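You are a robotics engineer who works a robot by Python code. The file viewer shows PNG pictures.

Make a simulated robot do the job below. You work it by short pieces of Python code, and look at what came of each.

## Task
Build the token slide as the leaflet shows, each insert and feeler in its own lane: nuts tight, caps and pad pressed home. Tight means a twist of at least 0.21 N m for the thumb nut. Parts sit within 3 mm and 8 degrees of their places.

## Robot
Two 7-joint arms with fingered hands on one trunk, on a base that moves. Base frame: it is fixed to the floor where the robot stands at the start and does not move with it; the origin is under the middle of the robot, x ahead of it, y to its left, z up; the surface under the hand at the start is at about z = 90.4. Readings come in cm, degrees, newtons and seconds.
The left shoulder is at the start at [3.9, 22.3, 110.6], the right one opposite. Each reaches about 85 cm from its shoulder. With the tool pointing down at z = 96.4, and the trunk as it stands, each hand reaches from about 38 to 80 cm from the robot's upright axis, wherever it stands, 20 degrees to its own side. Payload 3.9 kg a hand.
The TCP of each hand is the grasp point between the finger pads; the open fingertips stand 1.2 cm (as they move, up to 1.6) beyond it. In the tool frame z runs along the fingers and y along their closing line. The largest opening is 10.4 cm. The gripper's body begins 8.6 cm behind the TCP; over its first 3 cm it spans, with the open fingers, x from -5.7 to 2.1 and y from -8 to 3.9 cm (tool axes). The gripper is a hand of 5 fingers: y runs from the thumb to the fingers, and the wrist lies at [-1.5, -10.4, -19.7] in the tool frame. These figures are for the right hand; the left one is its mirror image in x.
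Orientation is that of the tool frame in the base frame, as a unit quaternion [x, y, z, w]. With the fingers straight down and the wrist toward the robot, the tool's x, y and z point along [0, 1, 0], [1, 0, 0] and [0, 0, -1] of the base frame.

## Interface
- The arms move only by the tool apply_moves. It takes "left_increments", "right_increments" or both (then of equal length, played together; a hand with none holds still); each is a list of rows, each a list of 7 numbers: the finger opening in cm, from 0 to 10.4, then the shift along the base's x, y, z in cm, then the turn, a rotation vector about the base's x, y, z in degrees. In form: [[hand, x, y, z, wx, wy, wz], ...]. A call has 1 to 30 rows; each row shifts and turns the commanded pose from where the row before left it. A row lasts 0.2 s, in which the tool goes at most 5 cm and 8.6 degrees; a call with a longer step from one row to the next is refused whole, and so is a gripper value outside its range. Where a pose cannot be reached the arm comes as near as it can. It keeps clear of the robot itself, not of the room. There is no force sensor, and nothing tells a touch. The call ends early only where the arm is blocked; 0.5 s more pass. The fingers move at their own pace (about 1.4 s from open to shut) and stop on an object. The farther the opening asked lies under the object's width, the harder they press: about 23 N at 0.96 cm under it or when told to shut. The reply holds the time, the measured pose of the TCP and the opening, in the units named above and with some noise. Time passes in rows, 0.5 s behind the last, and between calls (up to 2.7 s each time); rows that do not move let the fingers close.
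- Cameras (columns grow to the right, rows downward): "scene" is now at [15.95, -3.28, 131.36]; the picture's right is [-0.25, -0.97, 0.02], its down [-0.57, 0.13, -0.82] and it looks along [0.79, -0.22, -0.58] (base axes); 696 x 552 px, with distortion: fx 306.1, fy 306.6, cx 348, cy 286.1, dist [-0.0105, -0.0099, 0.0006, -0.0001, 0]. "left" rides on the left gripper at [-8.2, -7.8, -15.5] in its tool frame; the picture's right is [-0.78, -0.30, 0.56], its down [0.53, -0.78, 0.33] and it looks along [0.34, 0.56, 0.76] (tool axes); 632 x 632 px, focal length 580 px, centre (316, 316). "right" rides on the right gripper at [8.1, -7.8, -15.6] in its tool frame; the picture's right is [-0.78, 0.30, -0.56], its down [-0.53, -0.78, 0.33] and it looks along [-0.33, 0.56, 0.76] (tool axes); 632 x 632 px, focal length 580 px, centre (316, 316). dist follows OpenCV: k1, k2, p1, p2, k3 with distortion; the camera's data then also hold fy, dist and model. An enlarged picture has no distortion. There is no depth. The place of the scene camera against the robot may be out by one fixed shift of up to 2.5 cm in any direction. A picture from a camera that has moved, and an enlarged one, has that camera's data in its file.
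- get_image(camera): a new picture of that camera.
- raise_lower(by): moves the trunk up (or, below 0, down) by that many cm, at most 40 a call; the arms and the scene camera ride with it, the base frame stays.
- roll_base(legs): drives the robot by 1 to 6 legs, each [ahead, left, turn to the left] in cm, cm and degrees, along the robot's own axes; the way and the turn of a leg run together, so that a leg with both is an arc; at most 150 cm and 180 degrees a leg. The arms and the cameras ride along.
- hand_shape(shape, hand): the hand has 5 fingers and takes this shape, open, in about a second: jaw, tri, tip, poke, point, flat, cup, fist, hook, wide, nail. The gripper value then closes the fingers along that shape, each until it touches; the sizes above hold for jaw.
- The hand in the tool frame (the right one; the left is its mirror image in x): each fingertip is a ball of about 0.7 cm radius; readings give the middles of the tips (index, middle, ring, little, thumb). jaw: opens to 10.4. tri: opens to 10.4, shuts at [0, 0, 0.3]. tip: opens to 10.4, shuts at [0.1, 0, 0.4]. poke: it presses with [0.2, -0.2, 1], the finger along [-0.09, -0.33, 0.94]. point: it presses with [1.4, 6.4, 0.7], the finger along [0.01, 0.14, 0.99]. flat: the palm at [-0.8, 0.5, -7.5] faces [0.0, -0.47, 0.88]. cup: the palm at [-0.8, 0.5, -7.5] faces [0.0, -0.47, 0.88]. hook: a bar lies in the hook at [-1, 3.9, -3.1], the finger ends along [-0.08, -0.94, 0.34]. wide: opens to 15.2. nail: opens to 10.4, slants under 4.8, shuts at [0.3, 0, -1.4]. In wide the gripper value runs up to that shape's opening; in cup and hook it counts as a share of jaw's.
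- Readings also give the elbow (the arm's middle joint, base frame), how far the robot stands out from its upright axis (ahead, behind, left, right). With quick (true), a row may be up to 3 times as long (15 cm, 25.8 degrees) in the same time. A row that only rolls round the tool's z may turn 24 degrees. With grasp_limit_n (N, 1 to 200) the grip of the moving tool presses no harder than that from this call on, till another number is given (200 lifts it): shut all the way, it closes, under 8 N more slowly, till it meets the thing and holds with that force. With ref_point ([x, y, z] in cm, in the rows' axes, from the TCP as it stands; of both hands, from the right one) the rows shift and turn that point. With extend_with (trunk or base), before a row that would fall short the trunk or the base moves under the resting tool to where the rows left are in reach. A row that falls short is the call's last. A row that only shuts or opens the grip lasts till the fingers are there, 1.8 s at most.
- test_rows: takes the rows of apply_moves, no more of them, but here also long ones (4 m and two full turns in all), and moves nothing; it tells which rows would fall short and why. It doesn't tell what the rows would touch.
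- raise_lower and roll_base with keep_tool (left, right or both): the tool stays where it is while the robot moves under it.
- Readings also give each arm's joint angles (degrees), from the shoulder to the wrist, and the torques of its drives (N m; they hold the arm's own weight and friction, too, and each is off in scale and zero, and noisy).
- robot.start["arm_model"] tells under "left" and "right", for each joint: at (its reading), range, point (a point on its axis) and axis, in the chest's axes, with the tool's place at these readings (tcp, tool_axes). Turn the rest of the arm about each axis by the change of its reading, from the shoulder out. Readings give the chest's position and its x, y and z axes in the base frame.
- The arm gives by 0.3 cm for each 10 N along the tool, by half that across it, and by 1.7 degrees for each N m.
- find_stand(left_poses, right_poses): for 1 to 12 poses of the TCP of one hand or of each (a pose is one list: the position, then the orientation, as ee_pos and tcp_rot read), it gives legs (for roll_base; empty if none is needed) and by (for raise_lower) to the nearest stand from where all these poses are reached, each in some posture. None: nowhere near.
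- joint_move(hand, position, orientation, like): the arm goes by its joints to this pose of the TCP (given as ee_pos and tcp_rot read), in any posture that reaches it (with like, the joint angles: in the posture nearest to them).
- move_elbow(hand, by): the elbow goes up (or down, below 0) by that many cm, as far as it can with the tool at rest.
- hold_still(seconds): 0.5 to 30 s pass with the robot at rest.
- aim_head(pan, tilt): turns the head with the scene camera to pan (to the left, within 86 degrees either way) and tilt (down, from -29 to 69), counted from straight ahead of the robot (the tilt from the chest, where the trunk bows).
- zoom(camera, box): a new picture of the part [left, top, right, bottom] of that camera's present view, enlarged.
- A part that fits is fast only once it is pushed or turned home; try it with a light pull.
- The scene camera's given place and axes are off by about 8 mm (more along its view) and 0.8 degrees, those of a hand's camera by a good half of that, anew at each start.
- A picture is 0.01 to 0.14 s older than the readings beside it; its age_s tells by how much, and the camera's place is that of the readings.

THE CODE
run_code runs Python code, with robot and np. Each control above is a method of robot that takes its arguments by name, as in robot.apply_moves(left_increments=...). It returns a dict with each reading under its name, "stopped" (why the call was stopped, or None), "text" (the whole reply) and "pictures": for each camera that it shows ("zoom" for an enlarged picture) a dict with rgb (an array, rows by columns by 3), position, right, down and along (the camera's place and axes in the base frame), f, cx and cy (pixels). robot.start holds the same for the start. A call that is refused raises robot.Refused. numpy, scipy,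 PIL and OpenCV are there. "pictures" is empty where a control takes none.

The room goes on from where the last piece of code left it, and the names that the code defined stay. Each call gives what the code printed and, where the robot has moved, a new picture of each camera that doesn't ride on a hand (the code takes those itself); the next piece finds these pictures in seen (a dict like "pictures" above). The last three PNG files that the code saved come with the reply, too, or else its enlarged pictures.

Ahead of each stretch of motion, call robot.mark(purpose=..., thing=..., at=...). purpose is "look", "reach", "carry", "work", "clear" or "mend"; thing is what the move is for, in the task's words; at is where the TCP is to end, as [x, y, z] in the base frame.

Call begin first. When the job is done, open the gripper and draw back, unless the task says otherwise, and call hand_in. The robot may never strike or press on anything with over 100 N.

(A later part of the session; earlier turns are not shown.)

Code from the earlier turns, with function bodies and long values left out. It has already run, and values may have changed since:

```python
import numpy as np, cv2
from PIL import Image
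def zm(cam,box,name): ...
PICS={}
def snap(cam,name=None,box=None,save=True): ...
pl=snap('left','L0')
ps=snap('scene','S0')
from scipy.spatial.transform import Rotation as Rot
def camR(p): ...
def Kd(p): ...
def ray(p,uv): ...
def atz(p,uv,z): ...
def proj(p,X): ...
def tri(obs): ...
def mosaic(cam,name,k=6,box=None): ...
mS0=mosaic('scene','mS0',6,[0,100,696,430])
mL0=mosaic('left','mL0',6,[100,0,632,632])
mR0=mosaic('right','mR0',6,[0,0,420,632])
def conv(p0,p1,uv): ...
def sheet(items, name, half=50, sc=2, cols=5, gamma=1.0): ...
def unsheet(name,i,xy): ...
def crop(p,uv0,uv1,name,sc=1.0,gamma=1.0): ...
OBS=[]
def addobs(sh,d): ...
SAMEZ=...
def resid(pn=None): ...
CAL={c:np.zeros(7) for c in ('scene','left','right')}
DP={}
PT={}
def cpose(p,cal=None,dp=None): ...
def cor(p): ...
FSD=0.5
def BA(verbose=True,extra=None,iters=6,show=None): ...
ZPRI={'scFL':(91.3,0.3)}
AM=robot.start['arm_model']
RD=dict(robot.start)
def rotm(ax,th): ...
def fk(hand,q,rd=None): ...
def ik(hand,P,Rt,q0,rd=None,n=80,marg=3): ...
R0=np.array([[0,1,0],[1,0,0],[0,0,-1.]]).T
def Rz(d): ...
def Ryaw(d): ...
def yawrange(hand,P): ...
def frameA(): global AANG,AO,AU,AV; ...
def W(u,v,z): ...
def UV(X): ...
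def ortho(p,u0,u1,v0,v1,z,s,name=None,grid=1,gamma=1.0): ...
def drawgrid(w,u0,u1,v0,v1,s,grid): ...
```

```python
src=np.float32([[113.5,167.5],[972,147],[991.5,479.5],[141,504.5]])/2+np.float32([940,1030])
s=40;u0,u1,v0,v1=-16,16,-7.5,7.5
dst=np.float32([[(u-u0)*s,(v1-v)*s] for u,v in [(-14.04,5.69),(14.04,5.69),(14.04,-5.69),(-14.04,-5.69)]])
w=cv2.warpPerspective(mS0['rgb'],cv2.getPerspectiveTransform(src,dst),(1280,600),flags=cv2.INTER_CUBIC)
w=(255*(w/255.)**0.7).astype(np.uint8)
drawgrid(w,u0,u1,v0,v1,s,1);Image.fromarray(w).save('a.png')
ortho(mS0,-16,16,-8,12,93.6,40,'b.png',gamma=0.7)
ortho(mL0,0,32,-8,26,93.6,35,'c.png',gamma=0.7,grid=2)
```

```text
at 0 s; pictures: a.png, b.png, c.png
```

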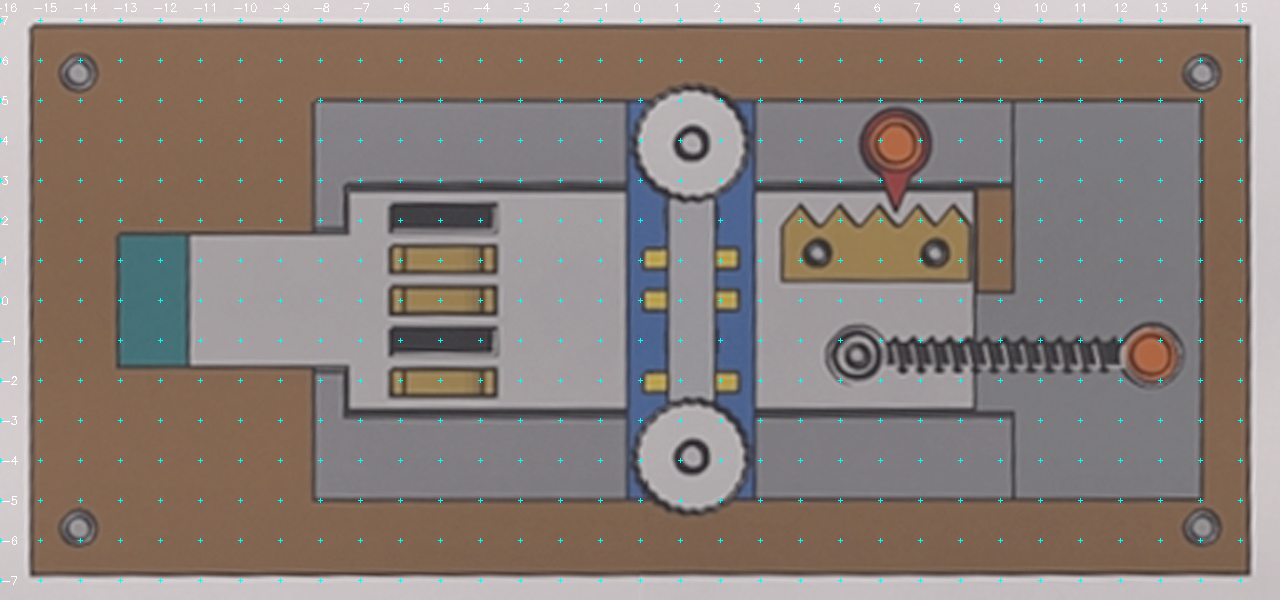

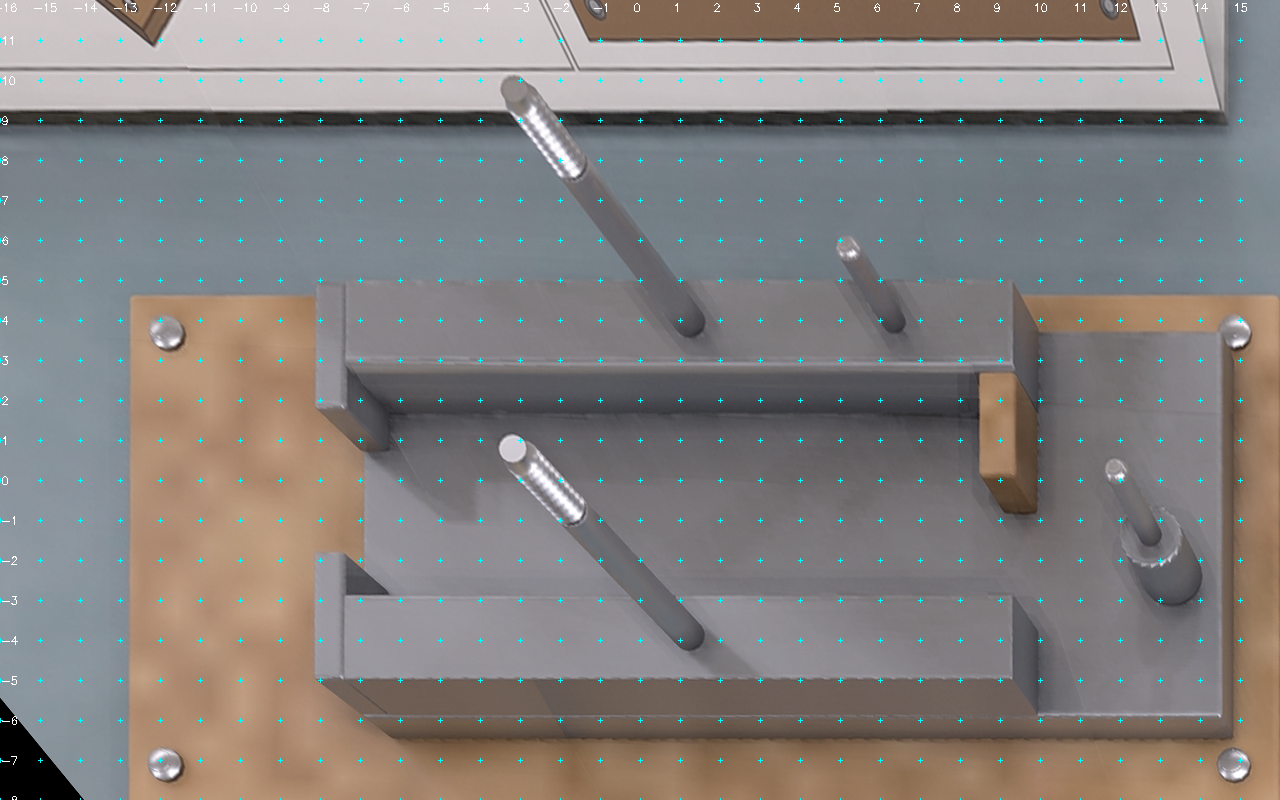

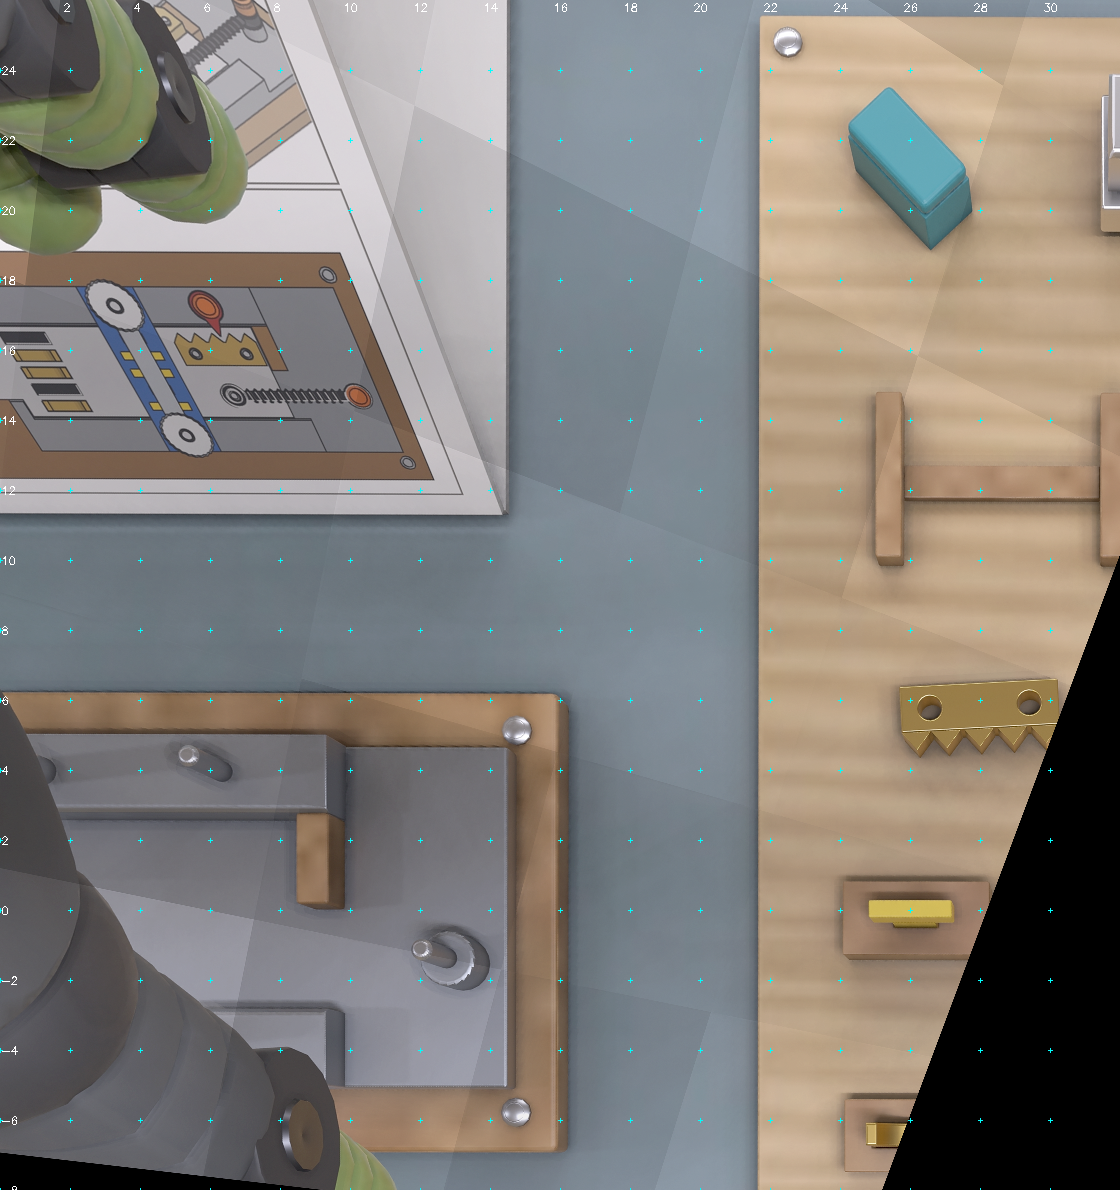

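```python
poses=dict(slP=(42.2,22,93.1,0),slD=(-2,0,94.3,0),in1=(26,-6.5,93,90),in5=(47.5,-6.5,93,90),inD=(-4.9,2,94.4,90),padP=(26,21.7,92.7,43),padD=(-12.2,0,95,0),
 rkP=(27.9,6.2,92.3,-87),rkD=(5.9,1.2,94.6,90),spP=(57.3,13.9,92,27),spD=(9.1,-1.4,94.3,0),pwP=(58.5,23.2,92,-10),pwD=(6.4,3.9,94.4,-85),capP=(60.9,5.7,92.3,45),spaP=(57,-7.5,92.3,45),
 brP=(42.4,11.3,92,34),brD=(1.3,0,95.7,90),barP=(55,1.8,92.5,89),nutP=(60.5,-1.8,92.5,90),nF1=(1.3,3.9,98,120),nF2=(1.3,3.9,98,-60),nN1=(1.3,-3.9,98,120),nN2=(1.3,-3.9,98,-60))
def rdat(du,dv,dh,dz):
    Q=Rz(dh); t=du*AU+dv*AV
    return {'chest position':Q@np.array(RD['chest position'])+t+[0,0,dz],'chest axes':(Q@np.array(RD['chest axes']).T).T}
def reach(hand,P,psi,rd,qs):
    for q0 in qs:
        q,ok=ik(hand,P,Ryaw(psi),q0,rd,n=60,marg=5)
        if ok and q[5]<0: return q
    return None
qflip=[90,35,-75,95,65,-75,45]
for cfg in [(-20,0,0,0),(-25,0,0,0),(-30,0,0,0),(-25,3,0,0),(-25,0,10,0),(-25,0,0,6)]:
    rd=rdat(*cfg);bad=[];ext=[]
    for n,(u,v,z,ph) in poses.items():
        q=reach('right',W(u,v,z),ph+AANG,rd,[np.array(qflip)+[0,0,0,0,0,0,-ph*0.9]])
        if q is None: bad.append(n)
        else: ext.append((n,np.round(q).astype(int)))
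        if cfg==(-25,0,0,0) and q is not None: print(n,np.round(q).astype(int))
    print(cfg,'bad',bad)
print(atz(cor(ps),(280,532),25),UV(atz(cor(ps),(280,532),25)))
```

```text
(-20, 0, 0, 0) bad []
slP [ 89  55 -71  56  72 -62  11]
slD [ 93  21 -80 104  52 -99  87]
in1 [ 74  77 -61 110 116 -74 -50]
in5 [ 73  91 -64  83 127 -91 -86]
inD [ 84  23 -65  80  91 -75 -26]
padP [ 87  42 -65  50  90 -67 -29]
padD [ 95   4 -81  85  51 -98  87]
rkP [ 110   42 -110   88   78 -110  140]
rkD [ 82  40 -63  91  98 -76 -31]
spP [ 87  65 -65  35 102 -72 -51]
spD [ 91  41 -78 120  54 -98  84]
pwD [ 114    9 -114   71   97 -110  151]
capP [ 84  74 -64  37 111 -84 -72]
spaP [ 78 106 -76  84 127 -67 -62]
brP [ 79  73 -66  75  98 -63 -25]
brD [ 83  34 -63  91  95 -76 -25]
barP [  85   69  -63   37  110 -108 -103]
nutP [ 101   70  -97   26  125 -110 -117]
nF1 [ 91  21 -65  61 109 -94 -66]
nF2 [ 114    7 -104   75   84 -110  132]
nN1 [ 87  29 -63  86 110 -89 -51]
nN2 [ 119    9 -106   92   94 -110  147]
(-25, 0, 0, 0) bad ['pwP']
(-30, 0, 0, 0) bad ['spP', 'pwP', 'capP', 'barP', 'nutP']
(-25, 3, 0, 0) bad []
(-25, 0, 10, 0) bad ['nutP']
(-25, 0, 0, 6) bad ['pwP']
[47.785  4.748 25.   ] [15.578 -5.339 25.   ]
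at 0 s; pictures: none, as the robot has not moved
```

```python
def upd(r,show=True):
    global RD
    RD.update({k:v for k,v in r.items() if k not in('pictures','text')})
    if show: print(r['text'])
    elif r['stopped']: print('STOPPED',r['stopped'],r['text'])
    return r
robot.mark(purpose='reach',thing='slide',at=[42.0,-16.8,124.3])
r=upd(robot.roll_base(legs=[[3.6,18.7,0]]))
pl1=snap('left','L1');pr1=snap('right','R1')
```

```text
clock: 2.2
left_ee_pos: [54.12, 16.85, 120.59]
left_tcp_rot: [0.707, 0.707, -0.002, -0.002]
left_grip_width: 10.38
left_shape: jaw
left_fingertips: [[-0.63, 5.82, 0.3], [1.03, 5.89, 0.37], [2.83, 5.96, 0.06], [4.28, 5.71, -1.94], [-0.05, -5.91, 0.21]]
left_joint angles: [119.7, 8.0, -66.0, 77.2, 71.7, -108.1, 63.6]
left_joint torques: [16.15, 2.05, 5.43, -0.44, -0.66, 0.39, 0.06]
left_elbow: [37.08, 43.43, 124.74]
right_ee_pos: [42.24, -16.95, 124.25]
right_tcp_rot: [0.707, 0.708, 0.0, -0.002]
right_grip_width: 10.35
right_shape: jaw
right_fingertips: [[0.61, 5.72, 0.36], [-1.12, 5.91, 0.44], [-2.83, 5.94, 0.03], [-4.3, 5.65, -1.84], [-0.02, -5.83, 0.2]]
right_joint angles: [127.0, 63.8, -59.7, 99.5, -88.3, 115.2, -144.6]
right_joint torques: [8.57, -3.58, 4.24, -0.92, -0.25, -0.52, 0.08]
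right_elbow: [20.67, -32.52, 119.9]
trunk travel left (down, up): [-22.5, 16.6]
robot x, y, heading: [3.68, 18.68, 0.4]
stands out: [58.0, 40.5, 32.2, 58.6]
chest position: [3.68, 18.38, 110.87]
chest axes: [[0.9949, 0.0001, -0.1013], [0.0001, 1.0, 0.0021], [0.1013, -0.0021, 0.9949]]
head pan, tilt: [-14.5, 29.7]
at 2 s; pictures: scene, L1.png, R1.png
```

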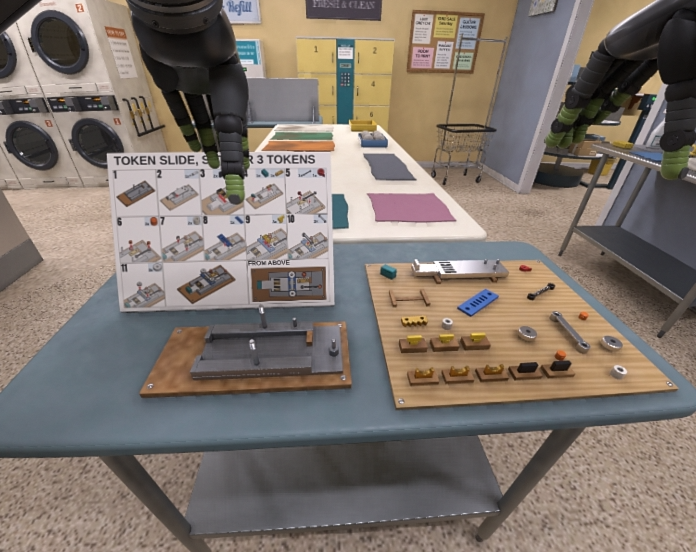

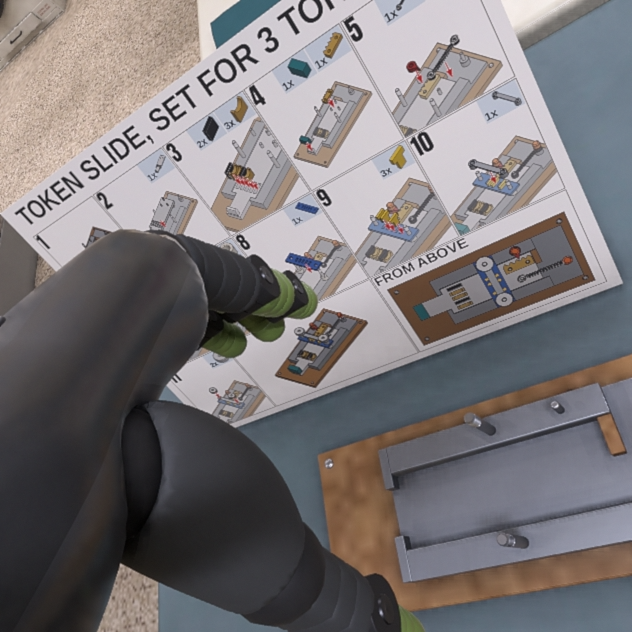

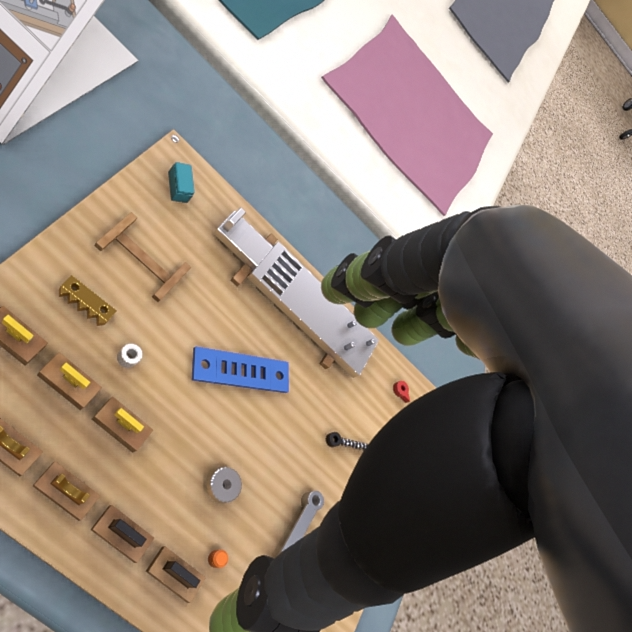

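```python
mS1=mosaic('scene','mS1',6,[110,240,696,415])
mL1=mosaic('left','mL1',6,[210,0,632,632])
mR1=mosaic('right','mR1',6,[0,120,420,632])
def pred(p,names,name,half=50,sc=1.6,cols=7):
    its=[]
    for pp in (p if isinstance(p,list) else [p]):
        c=cor(pp);H,Wd=pp['rgb'].shape[:2]
        for n in names:
            uv=proj(c,PT[n])
            if 5<uv[0]<Wd-5 and 5<uv[1]<H-5 and (PT[n]-c['position'])@c['along']>0: its.append((n,pp,uv))
    sheet(its,name,half,sc,cols); print([(i,it[0]) for i,it in enumerate(its)])
PT['studF']=W(1.3,3.93,98.7);PT['studN']=W(1.3,-3.93,98.7)
pred(mS1,list(PT),'a.png',40,2)
pred([mL1,mR1],list(PT),'b.png',64,1.25)
```

```text
[(0, 'asFL'), (1, 'asFR'), (2, 'asNL'), (3, 'asNR'), (4, 'barF'), (5, 'barN'), (6, 'brL'), (7, 'brR'), (8, 'eyeL'), (9, 'eyeR'), (10, 'nutA'), (11, 'nutB'), (12, 'pawl'), (13, 'pin1'), (14, 'pin2'), (15, 'pin3'), (16, 'ppin'), (17, 'rkL'), (18, 'rkR'), (19, 'scFL'), (20, 'scFR'), (21, 'scNL'), (22, 'scNR'), (23, 'spA'), (24, 'spB'), (25, 'spin'), (26, 'studF'), (27, 'studN')]
[(0, 'asFL'), (1, 'asNL'), (2, 'ppin'), (3, 'studF'), (4, 'studN'), (5, 'barF'), (6, 'barN'), (7, 'brL'), (8, 'brR'), (9, 'eyeL'), (10, 'eyeR'), (11, 'nutA'), (12, 'nutB'), (13, 'pawl'), (14, 'pin1'), (15, 'pin2'), (16, 'pin3'), (17, 'rkL'), (18, 'rkR'), (19, 'scFL'), (20, 'spB')]
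at 2 s; pictures: a.png, b.png
```

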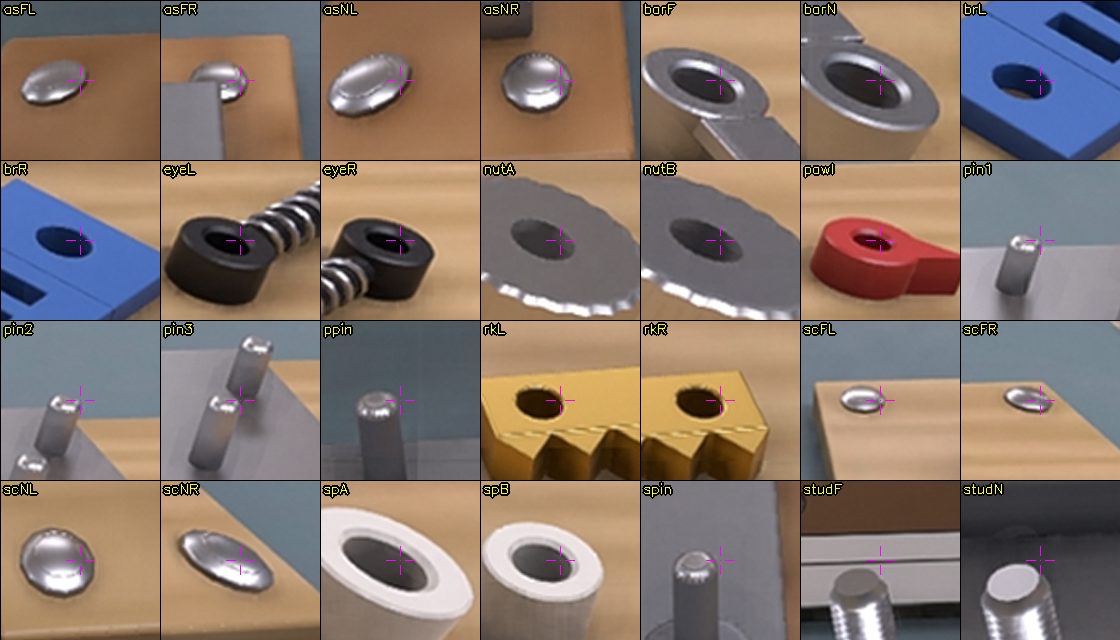

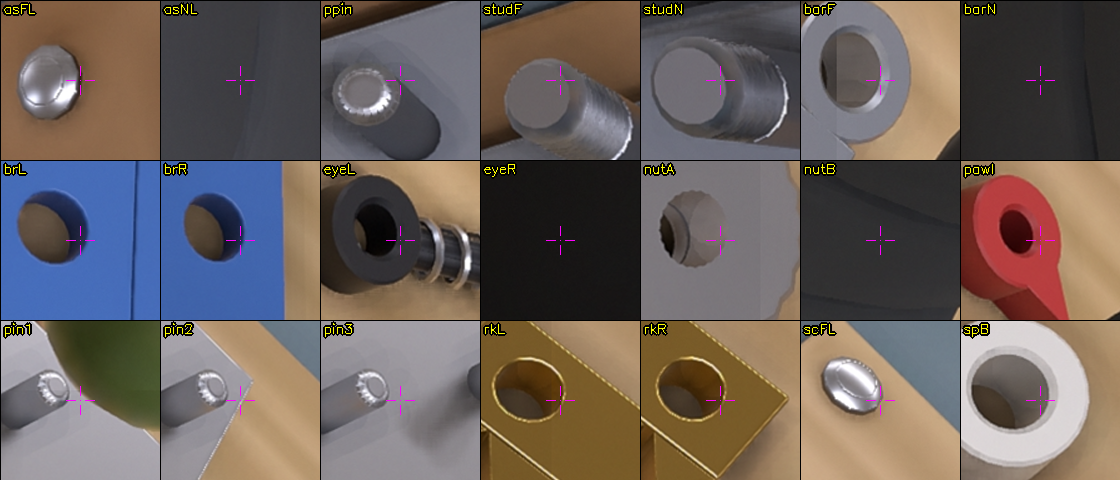

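```python
a=[(54,81),(218,80),(370,84),(535,81),(704,84),(862,84),(1022,81),(64,242),(221,239),(385,240),(543,239),(705,242),(861,239),(1023,240),(63,400),(224,400),(376,399),(539,402),(699,401),(862,400),(1028,399),(57,563),(226,561),(385,562),(542,561),(694,561),(861,583),(1013,580)]
addobs('a.png',dict(enumerate(a)))
b=[(49,82),None,(363,90),(537,94),(688,83),(851,73),None,(52,227),(214,228),(376,227),None,(693,229),None,(1017,231),(55,385),(214,385),(374,386),(529,389),(691,388),(851,386),(1011,389)]
addobs('b.png',{i:v for i,v in enumerate(b) if v})
ZPRI={'scFL':(91.3,0.6)}
BA()
frameA()
crop(mL1,(0,0),(2100,1500),'a.png',0.55)
crop(mL1,(600,700),(2300,2200),'b.png',0.7)
```

```text
chi2 122.7 dof 157
scene [ 0.897  1.516  1.062  0.166 -0.253 -0.736 -0.332] sd [0.235 0.225 0.307 0.109 0.125 0.111 0.185]
left [-0.31  -0.358 -0.163 -0.191  0.21   0.391 -0.183] sd [0.226 0.223 0.308 0.156 0.145 0.132 0.357]
right [-0.169  0.29  -0.247 -0.181 -0.09   0.164  0.562] sd [0.223 0.223 0.311 0.129 0.133 0.123 0.329]
mL0 rms 0.005 worst asFR 0.009 dp [ 0.012 -0.002  0.024  0.001 -0.083  0.035]
mL1 rms 0.004 worst studF 0.007 dp [-0.006  0.003 -0.018 -0.025  0.044  0.012]
mR0 rms 0.013 worst barF 0.036 dp [-0.028  0.015 -0.032  0.01   0.009  0.04 ]
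mR1 rms 0.017 worst pawl 0.041 dp [ 0.022 -0.015  0.03  -0.03  -0.047 -0.003]
mS0 rms 0.017 worst pawl 0.033 dp [ 0.008  0.007 -0.009  0.017 -0.002 -0.031]
mS1 rms 0.023 worst pawl 0.083 dp [-0.008 -0.007  0.007  0.002  0.003  0.005]
asFL [65.042 32.522 91.149] sd [0.309 0.26  0.287]
asFR [59.504  4.451 91.149] sd [0.289 0.236 0.286]
asNL [53.663 34.736 91.149] sd [0.296 0.257 0.287]
asNR [48.132  6.699 91.148] sd [0.281 0.234 0.286]
barF [ 51.404 -36.475  92.035] sd [0.285 0.251 0.285]
barN [ 43.608 -34.719  92.036] sd [0.279 0.247 0.285]
brL [ 57.93  -21.209  91.262] sd [0.286 0.241 0.286]
brR [ 61.107 -28.559  91.262] sd [0.293 0.248 0.286]
eyeL [ 58.239 -36.759  91.533] sd [0.293 0.255 0.288]
eyeR [ 60.326 -43.966  91.534] sd [0.3   0.266 0.288]
nutA [ 48.739 -27.404  92.16 ] sd [0.279 0.242 0.284]
nutB [ 42.871 -40.307  92.154] sd [0.281 0.253 0.285]
pawl [ 68.315 -43.35   91.456] sd [0.313 0.271 0.291]
pin1 [ 70.323 -33.514  93.661] sd [0.306 0.256 0.286]
pin2 [ 69.753 -36.468  93.66 ] sd [0.306 0.26  0.286]
pin3 [ 67.546 -33.991  93.985] sd [0.301 0.255 0.285]
ppin [59.22  12.441 94.853] sd [0.287 0.238 0.284]
rkL [57.618 -7.976 91.6  ] sd [0.282 0.235 0.285]
rkR [ 57.202 -10.941  91.6  ] sd [0.282 0.235 0.285]
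scFL [78.815 -7.589 90.736] sd [0.319 0.246 0.286]
scFR [ 70.456 -49.971  90.739] sd [0.319 0.284 0.286]
scNL [42.351 -0.416 90.738] sd [0.275 0.232 0.286]
scNR [ 34.012 -42.776  90.738] sd [0.28  0.256 0.286]
spA [ 37.823 -35.778  92.044] sd [0.277 0.247 0.284]
spB [ 54.808 -14.81   92.043] sd [0.281 0.236 0.285]
spin [52.697  7.113 94.793] sd [0.28  0.234 0.282]
studF [60.238 17.514 97.852] sd [0.287 0.239 0.281]
studN [52.42  19.071 97.853] sd [0.28  0.238 0.28 ]
AO [56.585 19.602 91.149] ang -11.160185294155674 28.59456122285856 11.591930017228325
at 2 s; pictures: a.png, b.png
```

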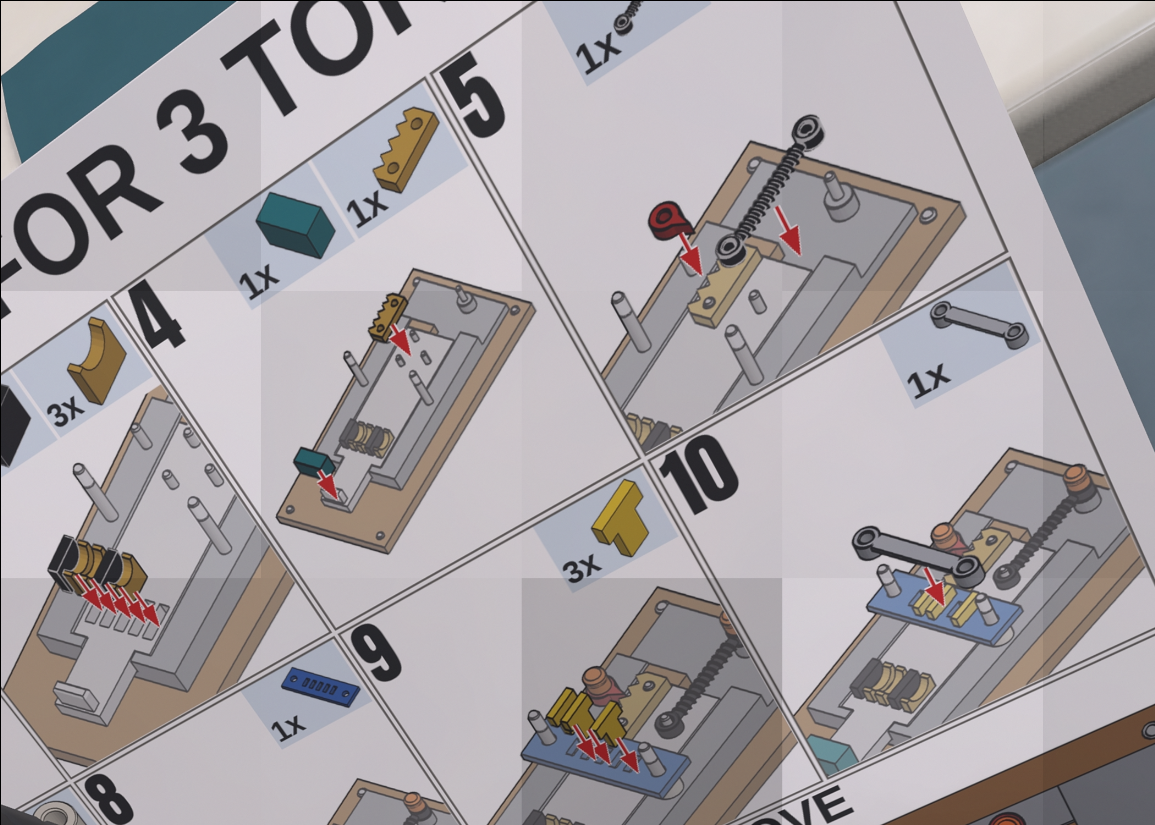

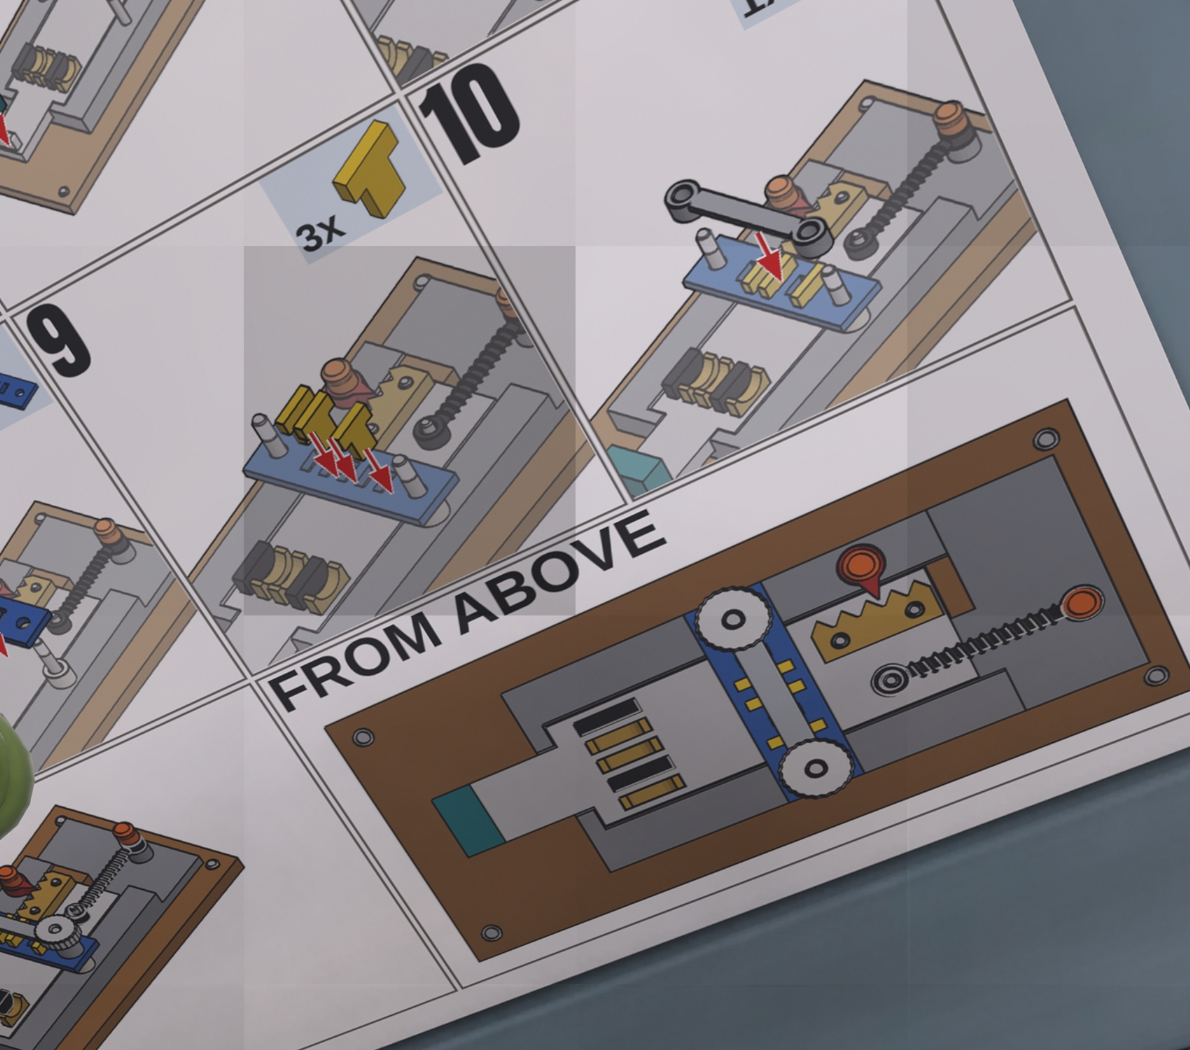

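```python
def quatR(q): return Rot.from_quat(q).as_matrix()
def toolcam(hand,p,rd):
    Rt=quatR(rd[hand+'_tcp_rot']);return Rt.T@(np.array(p['position'])-rd[hand+'_ee_pos']), camR(p)@Rt
TC={'left':toolcam('left',pl1,RD),'right':toolcam('right',pr1,RD)}
print(TC, toolcam('left',pl,robot.start))
maskL=np.zeros((632,632),np.uint8)
cv2.fillPoly(maskL,[np.array([(0,310),(110,225),(180,230),(320,280),(320,320),(240,400),(300,510),(425,610),(430,632),(0,632)])],1)
distL=cv2.distanceTransform(np.pad(1-maskL,1),cv2.DIST_L2,3)[1:-1,1:-1]
keys=[W(-13.5,1.7,95),W(-13.5,-1.7,93),W(-5,2.5,96),W(-5,-2.5,93),W(1.3,4,101),W(1.3,-4,101),W(1.3,-4,93),W(6.5,4,98),W(13,-1.4,98),W(13,-1.4,93),W(8,-3,93)]
best=[]
for az in (25,35,45):
  for el in (22,30):
    for dist in (40,46):
      tgt=W(0,0,95); d=np.cos(np.radians(el))*(-AU*np.cos(np.radians(az))-AV*np.sin(np.radians(az)))+[0,0,np.sin(np.radians(el))]
      C=tgt+dist*d
      for px in [(470,200),(470,316),(400,140),(480,400)]:
        a=np.array([(px[0]-316)/580,(px[1]-316)/580,1]);a/=np.linalg.norm(a)
        R1=Rot.align_vectors([a],[-d])[0].as_matrix()
        for roll in range(0,360,15):
            Rc=R1@Rot.from_rotvec(d*np.radians(roll)).as_matrix()
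            Rt=Rc.T@TC['left'][1]; P=C-Rt@TC['left'][0]
            c=(np.array(keys)-C)@Rc.T; uv=c[:,:2]/c[:,2:]*580+316
            if uv.min()<0 or uv.max()>631: continue
            m=min(distL[int(y),int(x)] for x,y in uv)
            if m<25: continue
            pts=np.array([P+Rt@np.array(t) for t in RD['left_fingertips']]+[P+Rt@[1.5,-10.4,-19.7]])
            if pts[:,2].min()<99: continue
            ang=np.degrees(Rot.from_matrix(Rt@R0.T).magnitude())
            if ang>100: continue
            q,ok=ik('left',P,Rt,[90,40,-70,110,60,-70,30],marg=8)
            if ok: best.append((round(ang),az,el,dist,px,roll,round(m),np.round(UV(P),1),np.round(q).astype(int),P,Rt))
best.sort(key=lambda b:b[0])
for b in best[:40]: print(b[:9])
```

```text
{'left': (array([ -8.33 ,  -7.977, -15.275]), array([[-0.775, -0.293,  0.56 ],
       [ 0.535, -0.776,  0.334],
       [ 0.337,  0.558,  0.758]])), 'right': (array([  8.235,  -7.822, -15.515]), array([[-0.776,  0.293, -0.558],
       [-0.534, -0.777,  0.334],
       [-0.335,  0.557,  0.76 ]]))} (array([ -8.332,  -7.966, -15.485]), array([[-0.776, -0.294,  0.559],
       [ 0.534, -0.777,  0.333],
       [ 0.336,  0.557,  0.759]]))
(52, 45, 30, 46, (400, 140), 195, 32, array([-21.3, -20.8, 101.7]), array([ 66,  92, -54, 117, 138, -54,   2]))
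(58, 45, 30, 40, (470, 316), 240, 28, array([-18.2, -10.5, 103.6]), array([ 65,  77, -50, 112, 129, -40, -16]))
(58, 45, 30, 46, (470, 316), 240, 42, array([-21.9, -14.2, 106.6]), array([ 67,  86, -50, 112, 141, -45, -23]))
(58, 45, 30, 46, (400, 140), 180, 35, array([-19.6, -22.4, 101.9]), array([ 63,  97, -55, 121, 143, -49,  11]))
(59, 35, 30, 46, (400, 140), 180, 32, array([-23.7, -17.9, 101.8]), array([ 67,  81, -53, 101, 139, -69,   1]))
(60, 45, 30, 40, (470, 200), 255, 32, array([-20.6,  -9.5, 103.7]), array([ 78,  73, -56, 109, 116, -53, -26]))
(60, 45, 30, 46, (470, 200), 255, 51, array([-24.3, -13.2, 106.7]), array([ 80,  80, -53, 108, 125, -59, -30]))
(63, 25, 30, 46, (470, 200), 210, 28, array([-27.8,  -7.6, 103.4]), array([ 80,  60, -54,  72, 131, -83, -28]))
(63, 35, 30, 40, (470, 316), 225, 41, array([-19.8,  -7.7, 103. ]), array([ 66,  67, -49,  96, 134, -54, -21]))
(63, 35, 30, 46, (470, 316), 225, 53, array([-24. , -10.7, 106. ]), array([ 68,  74, -47,  95, 141, -60, -24]))
(63, 45, 30, 40, (470, 316), 255, 45, array([-18. ,  -9.6, 104.9]), array([ 70,  73, -51, 109, 127, -45, -27]))
(63, 45, 30, 46, (470, 316), 255, 57, array([-21.7, -13.3, 107.9]), array([ 71,  82, -49, 109, 137, -51, -32]))
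(64, 35, 30, 40, (470, 200), 240, 42, array([-22.1,  -6.6, 102.7]), array([ 78,  64, -55,  92, 124, -64, -34]))
(64, 35, 30, 46, (470, 200), 240, 49, array([-26.4,  -9.6, 105.7]), array([ 80,  70, -53,  90, 129, -71, -37]))
(64, 45, 22, 46, (470, 200), 255, 40, array([-25.3, -14.1, 103. ]), array([ 70,  89, -56, 111, 141, -46, -52]))
(64, 45, 22, 46, (470, 316), 240, 42, array([-22.8, -15. , 103.2]), array([ -2,  84,  11, 112, 153, -41, -45]))
(65, 25, 30, 46, (470, 316), 195, 29, array([-25.6,  -8.2, 104.6]), array([ 70,  65, -49,  80, 140, -71, -12]))
(66, 35, 30, 46, (480, 400), 225, 32, array([-23.2,  -9.9, 107.4]), array([ 61,  75, -43,  98, 147, -51, -22]))
(68, 25, 30, 40, (470, 316), 210, 55, array([-20.9,  -4.7, 102.5]), array([ 71,  57, -50,  79, 135, -69, -24]))
(68, 25, 30, 46, (470, 316), 210, 63, array([-25.6,  -6.9, 105.5]), array([ 74,  61, -49,  75, 139, -76, -25]))
(68, 25, 30, 46, (480, 400), 195, 31, array([-25. ,  -6.9, 105.9]), array([ 64,  67, -45,  84, 143, -61,  -7]))
(68, 35, 30, 40, (470, 316), 240, 56, array([-19.6,  -6.7, 104.2]), array([ 71,  64, -50,  93, 133, -59, -34]))
(68, 35, 30, 46, (470, 316), 240, 72, array([-23.9,  -9.7, 107.2]), array([ 73,  70, -48,  91, 139, -65, -35]))
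(69, 25, 30, 40, (470, 200), 225, 46, array([-23.1,  -3.6, 101.7]), array([ 80,  54, -55,  73, 127, -77, -39]))
(69, 25, 30, 46, (470, 200), 225, 53, array([-27.8,  -5.8, 104.7]), array([ 84,  57, -54,  69, 129, -85, -41]))
(69, 35, 22, 46, (470, 316), 225, 46, array([-25.1, -11.2, 102.5]), array([ 56,  76, -45,  94, 154, -57, -44]))
(69, 45, 22, 46, (470, 316), 255, 55, array([-22.8, -14.3, 104.6]), array([ 40,  87, -30, 110, 156, -44, -58]))
(69, 45, 22, 46, (480, 400), 240, 27, array([-22.1, -14.5, 104.8]), array([ -2,  78,  12, 113, 156, -38, -42]))
(70, 25, 30, 46, (480, 400), 210, 43, array([-24.8,  -6. , 107. ]), array([ 69,  62, -45,  78, 143, -68, -21]))
(70, 35, 30, 46, (480, 400), 240, 33, array([-22.8,  -9.3, 108.7]), array([ 66,  71, -43,  93, 145, -58, -33]))
(70, 45, 30, 46, (470, 200), 270, 44, array([-23.9, -12.1, 108.6]), array([ 84,  77, -53, 108, 122, -61, -40]))
(71, 45, 30, 40, (470, 316), 270, 55, array([-17.5,  -9. , 106.3]), array([ 75,  70, -52, 107, 126, -50, -38]))
(71, 45, 30, 46, (470, 316), 270, 79, array([-21.2, -12.6, 109.3]), array([ 77,  78, -49, 107, 134, -56, -41]))
(72, 35, 22, 46, (480, 400), 210, 26, array([-24.5, -11.3, 103. ]), array([ 28,  74, -19, 100, 156, -47, -27]))
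(73, 25, 30, 40, (470, 316), 225, 72, array([-20.7,  -3.6, 103.6]), array([ 75,  53, -51,  75, 135, -73, -37]))
(73, 25, 30, 46, (470, 316), 225, 86, array([-25.4,  -5.8, 106.6]), array([ 78,  57, -50,  70, 138, -81, -38]))
(73, 35, 22, 46, (480, 400), 225, 41, array([-24.4, -10.6, 104.2]), array([ 40,  72, -27,  95, 155, -53, -39]))
(73, 35, 30, 40, (470, 200), 255, 39, array([-21.8,  -5.3, 104.4]), array([ 81,  62, -55,  91, 122, -66, -46]))
(73, 35, 30, 46, (470, 200), 255, 57, array([-26. ,  -8.3, 107.4]), array([ 83,  67, -53,  89, 127, -72, -48]))
(73, 45, 22, 40, (470, 200), 270, 33, array([-21.1,  -9.2, 102.8]), array([ 73,  78, -57, 111, 125, -43, -52]))
at 2 s; pictures: none, as the robot has not moved
```

```python
for a,b in [(mS0,mS1),(mL0,mL1),(mR0,mR1)]:
    print(np.array(b['position'])-a['position'], np.degrees(Rot.from_matrix(camR(b).T@camR(a)).as_rotvec()))
for h in('left','right'): print(np.array(RD[h+'_ee_pos'])-robot.start[h+'_ee_pos'], np.degrees((Rot.from_quat(RD[h+'_tcp_rot'])*Rot.from_quat(robot.start[h+'_tcp_rot']).inv()).as_rotvec()))
print(repr(RD['left_ee_pos']),repr(RD['left_tcp_rot']))
for h in('left','right'):
    print(fk(h,RD[h+'_joint angles'])[0],RD[h+'_ee_pos'], fk(h,robot.start[h+'_joint angles'],robot.start)[0],robot.start[h+'_ee_pos'])
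```

```text
[ 3.63 18.53  0.  ] [ 0.017 -0.006 -0.005]
[ 3.7  18.45  0.  ] [ 0.13   0.029 -0.028]
[ 3.53 18.49 -0.09] [0.101 0.019 0.073]
[ 3.69 18.47  0.21] [ 0.081  0.081 -0.   ]
[ 3.72 18.5  -0.02] [ 0.162  0.    -0.   ]
[54.12, 16.85, 120.59] [0.707, 0.707, -0.002, -0.002]
[ 53.888  17.074 120.585] [54.12, 16.85, 120.59] [ 50.204  -1.454 120.729] [50.43, -1.62, 120.38]
[ 42.063 -16.652 124.401] [42.24, -16.95, 124.25] [ 38.418 -35.177 124.491] [38.52, -35.45, 124.27]
at 2 s; pictures: none, as the robot has not moved
```

```python
CMD={h:[np.array(RD[h+'_ee_pos'],float),R0.copy(),10.4] for h in('left','right')}
CMD['left'][0]=np.array([54.1,16.88,120.45]);CMD['right'][0]=np.array([42.18,-16.94,124.25])
def rows_for(hand,wps,vmax=4.5,wmax=8.0,smooth=0.0,start=None):
    """wps: list of (P,R or None,grip or None[,vmax]); returns rows; corners rounded"""
    P,Rm,g=start or CMD[hand]
    segs=[];rows=[];poses=[(P,Rm,g)]
    for wp in wps:
        P2=np.array(wp[0],float) if wp[0] is not None else P;R2=Rm if wp[1] is None else wp[1];g2=g if wp[2] is None else wp[2]
        v=wp[3] if len(wp)>3 else vmax
        rv=wp[4] if len(wp)>4 else Rot.from_matrix(R2@Rm.T).as_rotvec()
        n=max(1,int(np.ceil(max(np.linalg.norm(P2-P)/v,np.degrees(np.linalg.norm(rv))/wmax)-1e-6)))
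        for i in range(1,n+1):
            t=i/n; poses.append((P+(P2-P)*t,Rot.from_rotvec(rv*t).as_matrix()@Rm,g+(g2-g)*t))
        P,Rm,g=P2,R2,g2
    for (a,Ra,ga),(b,Rb,gb) in zip(poses[:-1],poses[1:]):
        rows.append([float(gb)]+[float(x) for x in b-a]+[float(x) for x in np.degrees(Rot.from_matrix(Rb@Ra.T).as_rotvec())])
    return rows,[P,Rm,g]
def brief(hand):
    P=np.array(RD[hand+'_ee_pos']);Rm=quatR(RD[hand+'_tcp_rot'])
    print('t',RD['clock'],'uvz',UV(P),'err',P-CMD[hand][0],'rot err',np.degrees(Rot.from_matrix(Rm@CMD[hand][1].T).as_rotvec()).round(2),'grip',RD[hand+'_grip_width'],'q',RD[hand+'_joint angles'],'chest',RD['chest position'])
LOG=[]
def play(hand,rows,end,test=False,**kw):
    if test:
        print(len(rows),'rows',robot.test_rows(**{hand+'_increments':rows[:30]})['text']); return
    for i in range(0,len(rows),30):
        r=upd(robot.apply_moves(**{hand+'_increments':rows[i:i+30]},**kw),False)
        if r['stopped']: break
    CMD[hand]=list(end); LOG.append((hand,[np.array(e) for e in end],dict(RD))); brief(hand); return r
def go(hand,wps,test=False,vmax=4.5,wmax=8.0,**kw):
    rows,end=rows_for(hand,wps,vmax,wmax); return play(hand,rows,end,test,**kw)
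b=best[0];PL,RL=b[9],b[10]
print([UV(PL+RL@np.array(t)).round(1) for t in RD['left_fingertips']],UV(PL+RL@[1.5,-10.4,-19.7]),UV(PL+RL@TC['left'][0]))
print(UV(CMD['left'][0]))
go('left',[(W(-14,-10,116),Rot.from_rotvec(0.5*Rot.from_matrix(RL@R0.T).as_rotvec()).as_matrix()@R0,None),(PL,RL,None)],test=True)
```

```text
[array([-19.3, -15.3, 102.3]), array([-20.4, -14.9, 101. ]), array([-21.8, -14.4, 100. ]), array([-24.3, -14.1, 100.4]), array([-22.5, -26.5, 101.3])] [-38.486 -28.008 114.047] [-28.169 -28.169 118.   ]
[  3.152  -1.911 120.45 ]
10 rows every row is in reach
left fingertips at the last pose, as now bent (base frame): [[45.1, 41.7, 102.4], [45.8, 42.7, 101.1], [46.5, 44.0, 100.2], [47.2, 46.3, 100.5], [34.7, 47.0, 101.5]]
at 2 s; pictures: scene
```

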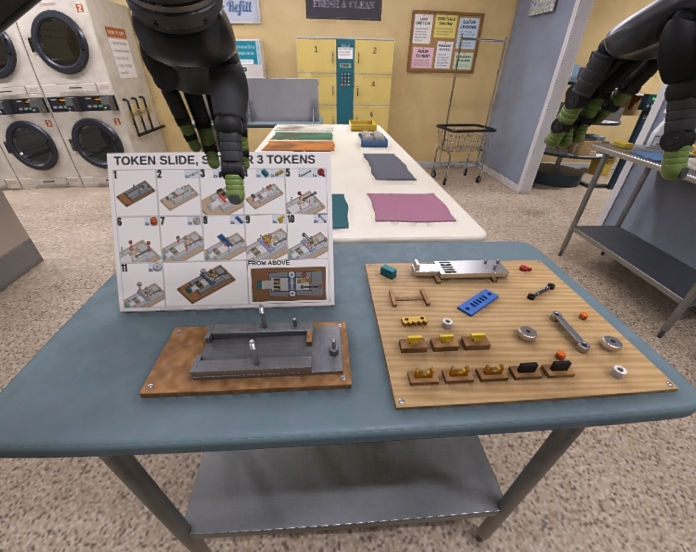

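```python
robot.mark(purpose='clear',thing='token slide base',at=[float(x) for x in PL])
go('left',[(PL,RL,None)],vmax=4.0,wmax=7)
pl2=snap('left','L2')
```

```text
t 5.3 uvz [-21.371 -20.825 102.24 ] err [-0.056  0.052  0.509] rot err [ 0.21 -0.07 -0.11] grip 10.34 q [62.6, 92.3, -50.0, 116.4, 137.6, -54.9, 2.4] chest [3.57, 18.57, 110.9]
at 5 s; pictures: scene, L2.png
```

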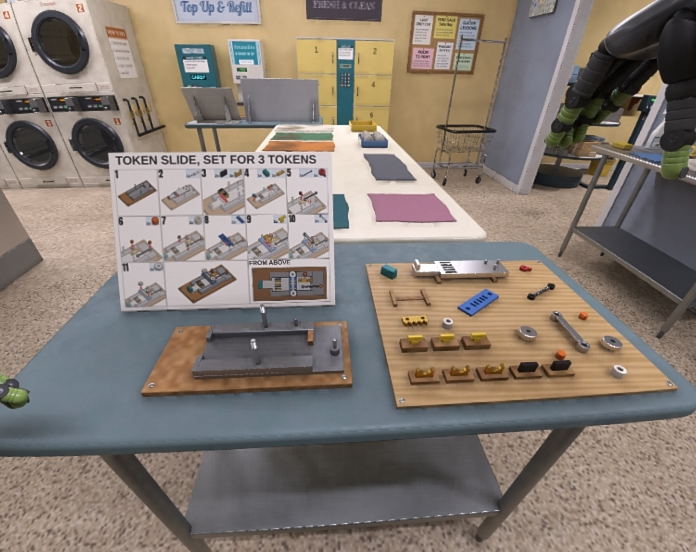

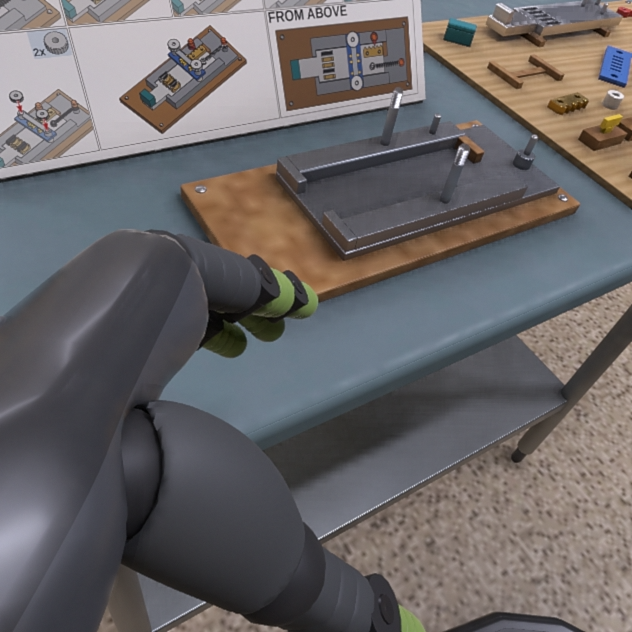

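```python
mL2=mosaic('left','mL2',6,[170,0,632,310])
print(UV(PT['pin1']),UV(PT['pin2']),UV(PT['pin3']))
K=28.6/28.08
SO=UV(PT['pin1'])[:2]-np.array([4.5,1.2]);print(SO)
def Rphi(ph): return Ryaw(ph+AANG)
P=W(SO[0]-2.0,SO[1],101.5)
q,ok=ik('right',P,Rphi(0),[89,55,-71,56,72,-62,11]);print(q,ok,P)
robot.mark(purpose='reach',thing='slide',at=[float(x) for x in W(SO[0]-2.0,SO[1],92.5)])
r=upd(robot.hand_shape(shape='tri',hand='right'),False);print(RD['right_fingertips'])
r=upd(robot.joint_move(hand='right',position=[float(x) for x in P],orientation=[float(x) for x in Rot.from_matrix(Rphi(0)).as_quat()],like=[float(x) for x in q]))
CMD['right']=[P,Rphi(0),10.4];brief('right')
pr2=snap('right','R2')
```

```text
[49.453 23.759 93.661] [52.461 23.771 93.66 ] [50.458 21.127 93.985]
[44.953 22.559]
[ 98.435  47.509 -71.137  52.943  69.151 -71.891  15.193] True [ 70.404 -26.905 101.5  ]
[[0.96, 5.78, 0.29], [-0.88, 6.0, 0.41], [-2.51, -0.65, -5.3], [-3.63, -0.9, -5.72], [-0.02, -5.83, 0.2]]
clock: 12.7
left_ee_pos: [40.58, 44.63, 102.0]
left_tcp_rot: [0.783, 0.491, -0.309, 0.225]
left_grip_width: 10.34
left_shape: jaw
left_fingertips: [[-0.63, 5.82, 0.3], [1.03, 5.89, 0.37], [2.83, 5.96, 0.06], [4.28, 5.71, -1.94], [-0.05, -5.91, 0.21]]
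left_joint angles: [62.2, 92.1, -50.4, 116.3, 137.5, -54.6, 2.0]
left_joint torques: [6.59, 6.69, 7.34, 0.43, 0.73, 0.68, 0.0]
left_elbow: [8.61, 73.93, 111.74]
right_ee_pos: [70.42, -26.95, 101.36]
right_tcp_rot: [0.772, 0.636, 0.0, -0.001]
right_grip_width: 10.21
right_shape: tri
right_fingertips: [[0.96, 5.78, 0.29], [-0.88, 6.0, 0.41], [-2.42, -0.72, -5.52], [-3.67, -0.81, -6.18], [-0.01, -6.05, 0.18]]
right_joint angles: [95.3, 47.1, -64.9, 53.9, 65.2, -73.9, 14.7]
right_joint torques: [16.95, 1.65, 5.37, 2.22, -0.02, 0.74, 0.04]
right_elbow: [31.3, -26.4, 111.58]
trunk travel left (down, up): [-22.5, 16.6]
robot x, y, heading: [3.67, 18.67, 0.4]
stands out: [74.2, 40.4, 61.5, 52.4]
chest position: [3.51, 18.52, 111.3]
chest axes: [[0.9952, -0.0002, -0.0981], [0.0002, 1.0, -0.0002], [0.0981, 0.0001, 0.9952]]
head pan, tilt: [-14.5, 29.7]
t 12.7 uvz [ 42.994  22.583 101.36 ] err [ 0.016 -0.045 -0.14 ] rot err [0.09 0.07 0.13] grip 10.21 q [95.3, 47.1, -64.9, 53.9, 65.2, -73.9, 14.7] chest [3.51, 18.52, 111.3]
at 13 s; pictures: scene, R2.png
```

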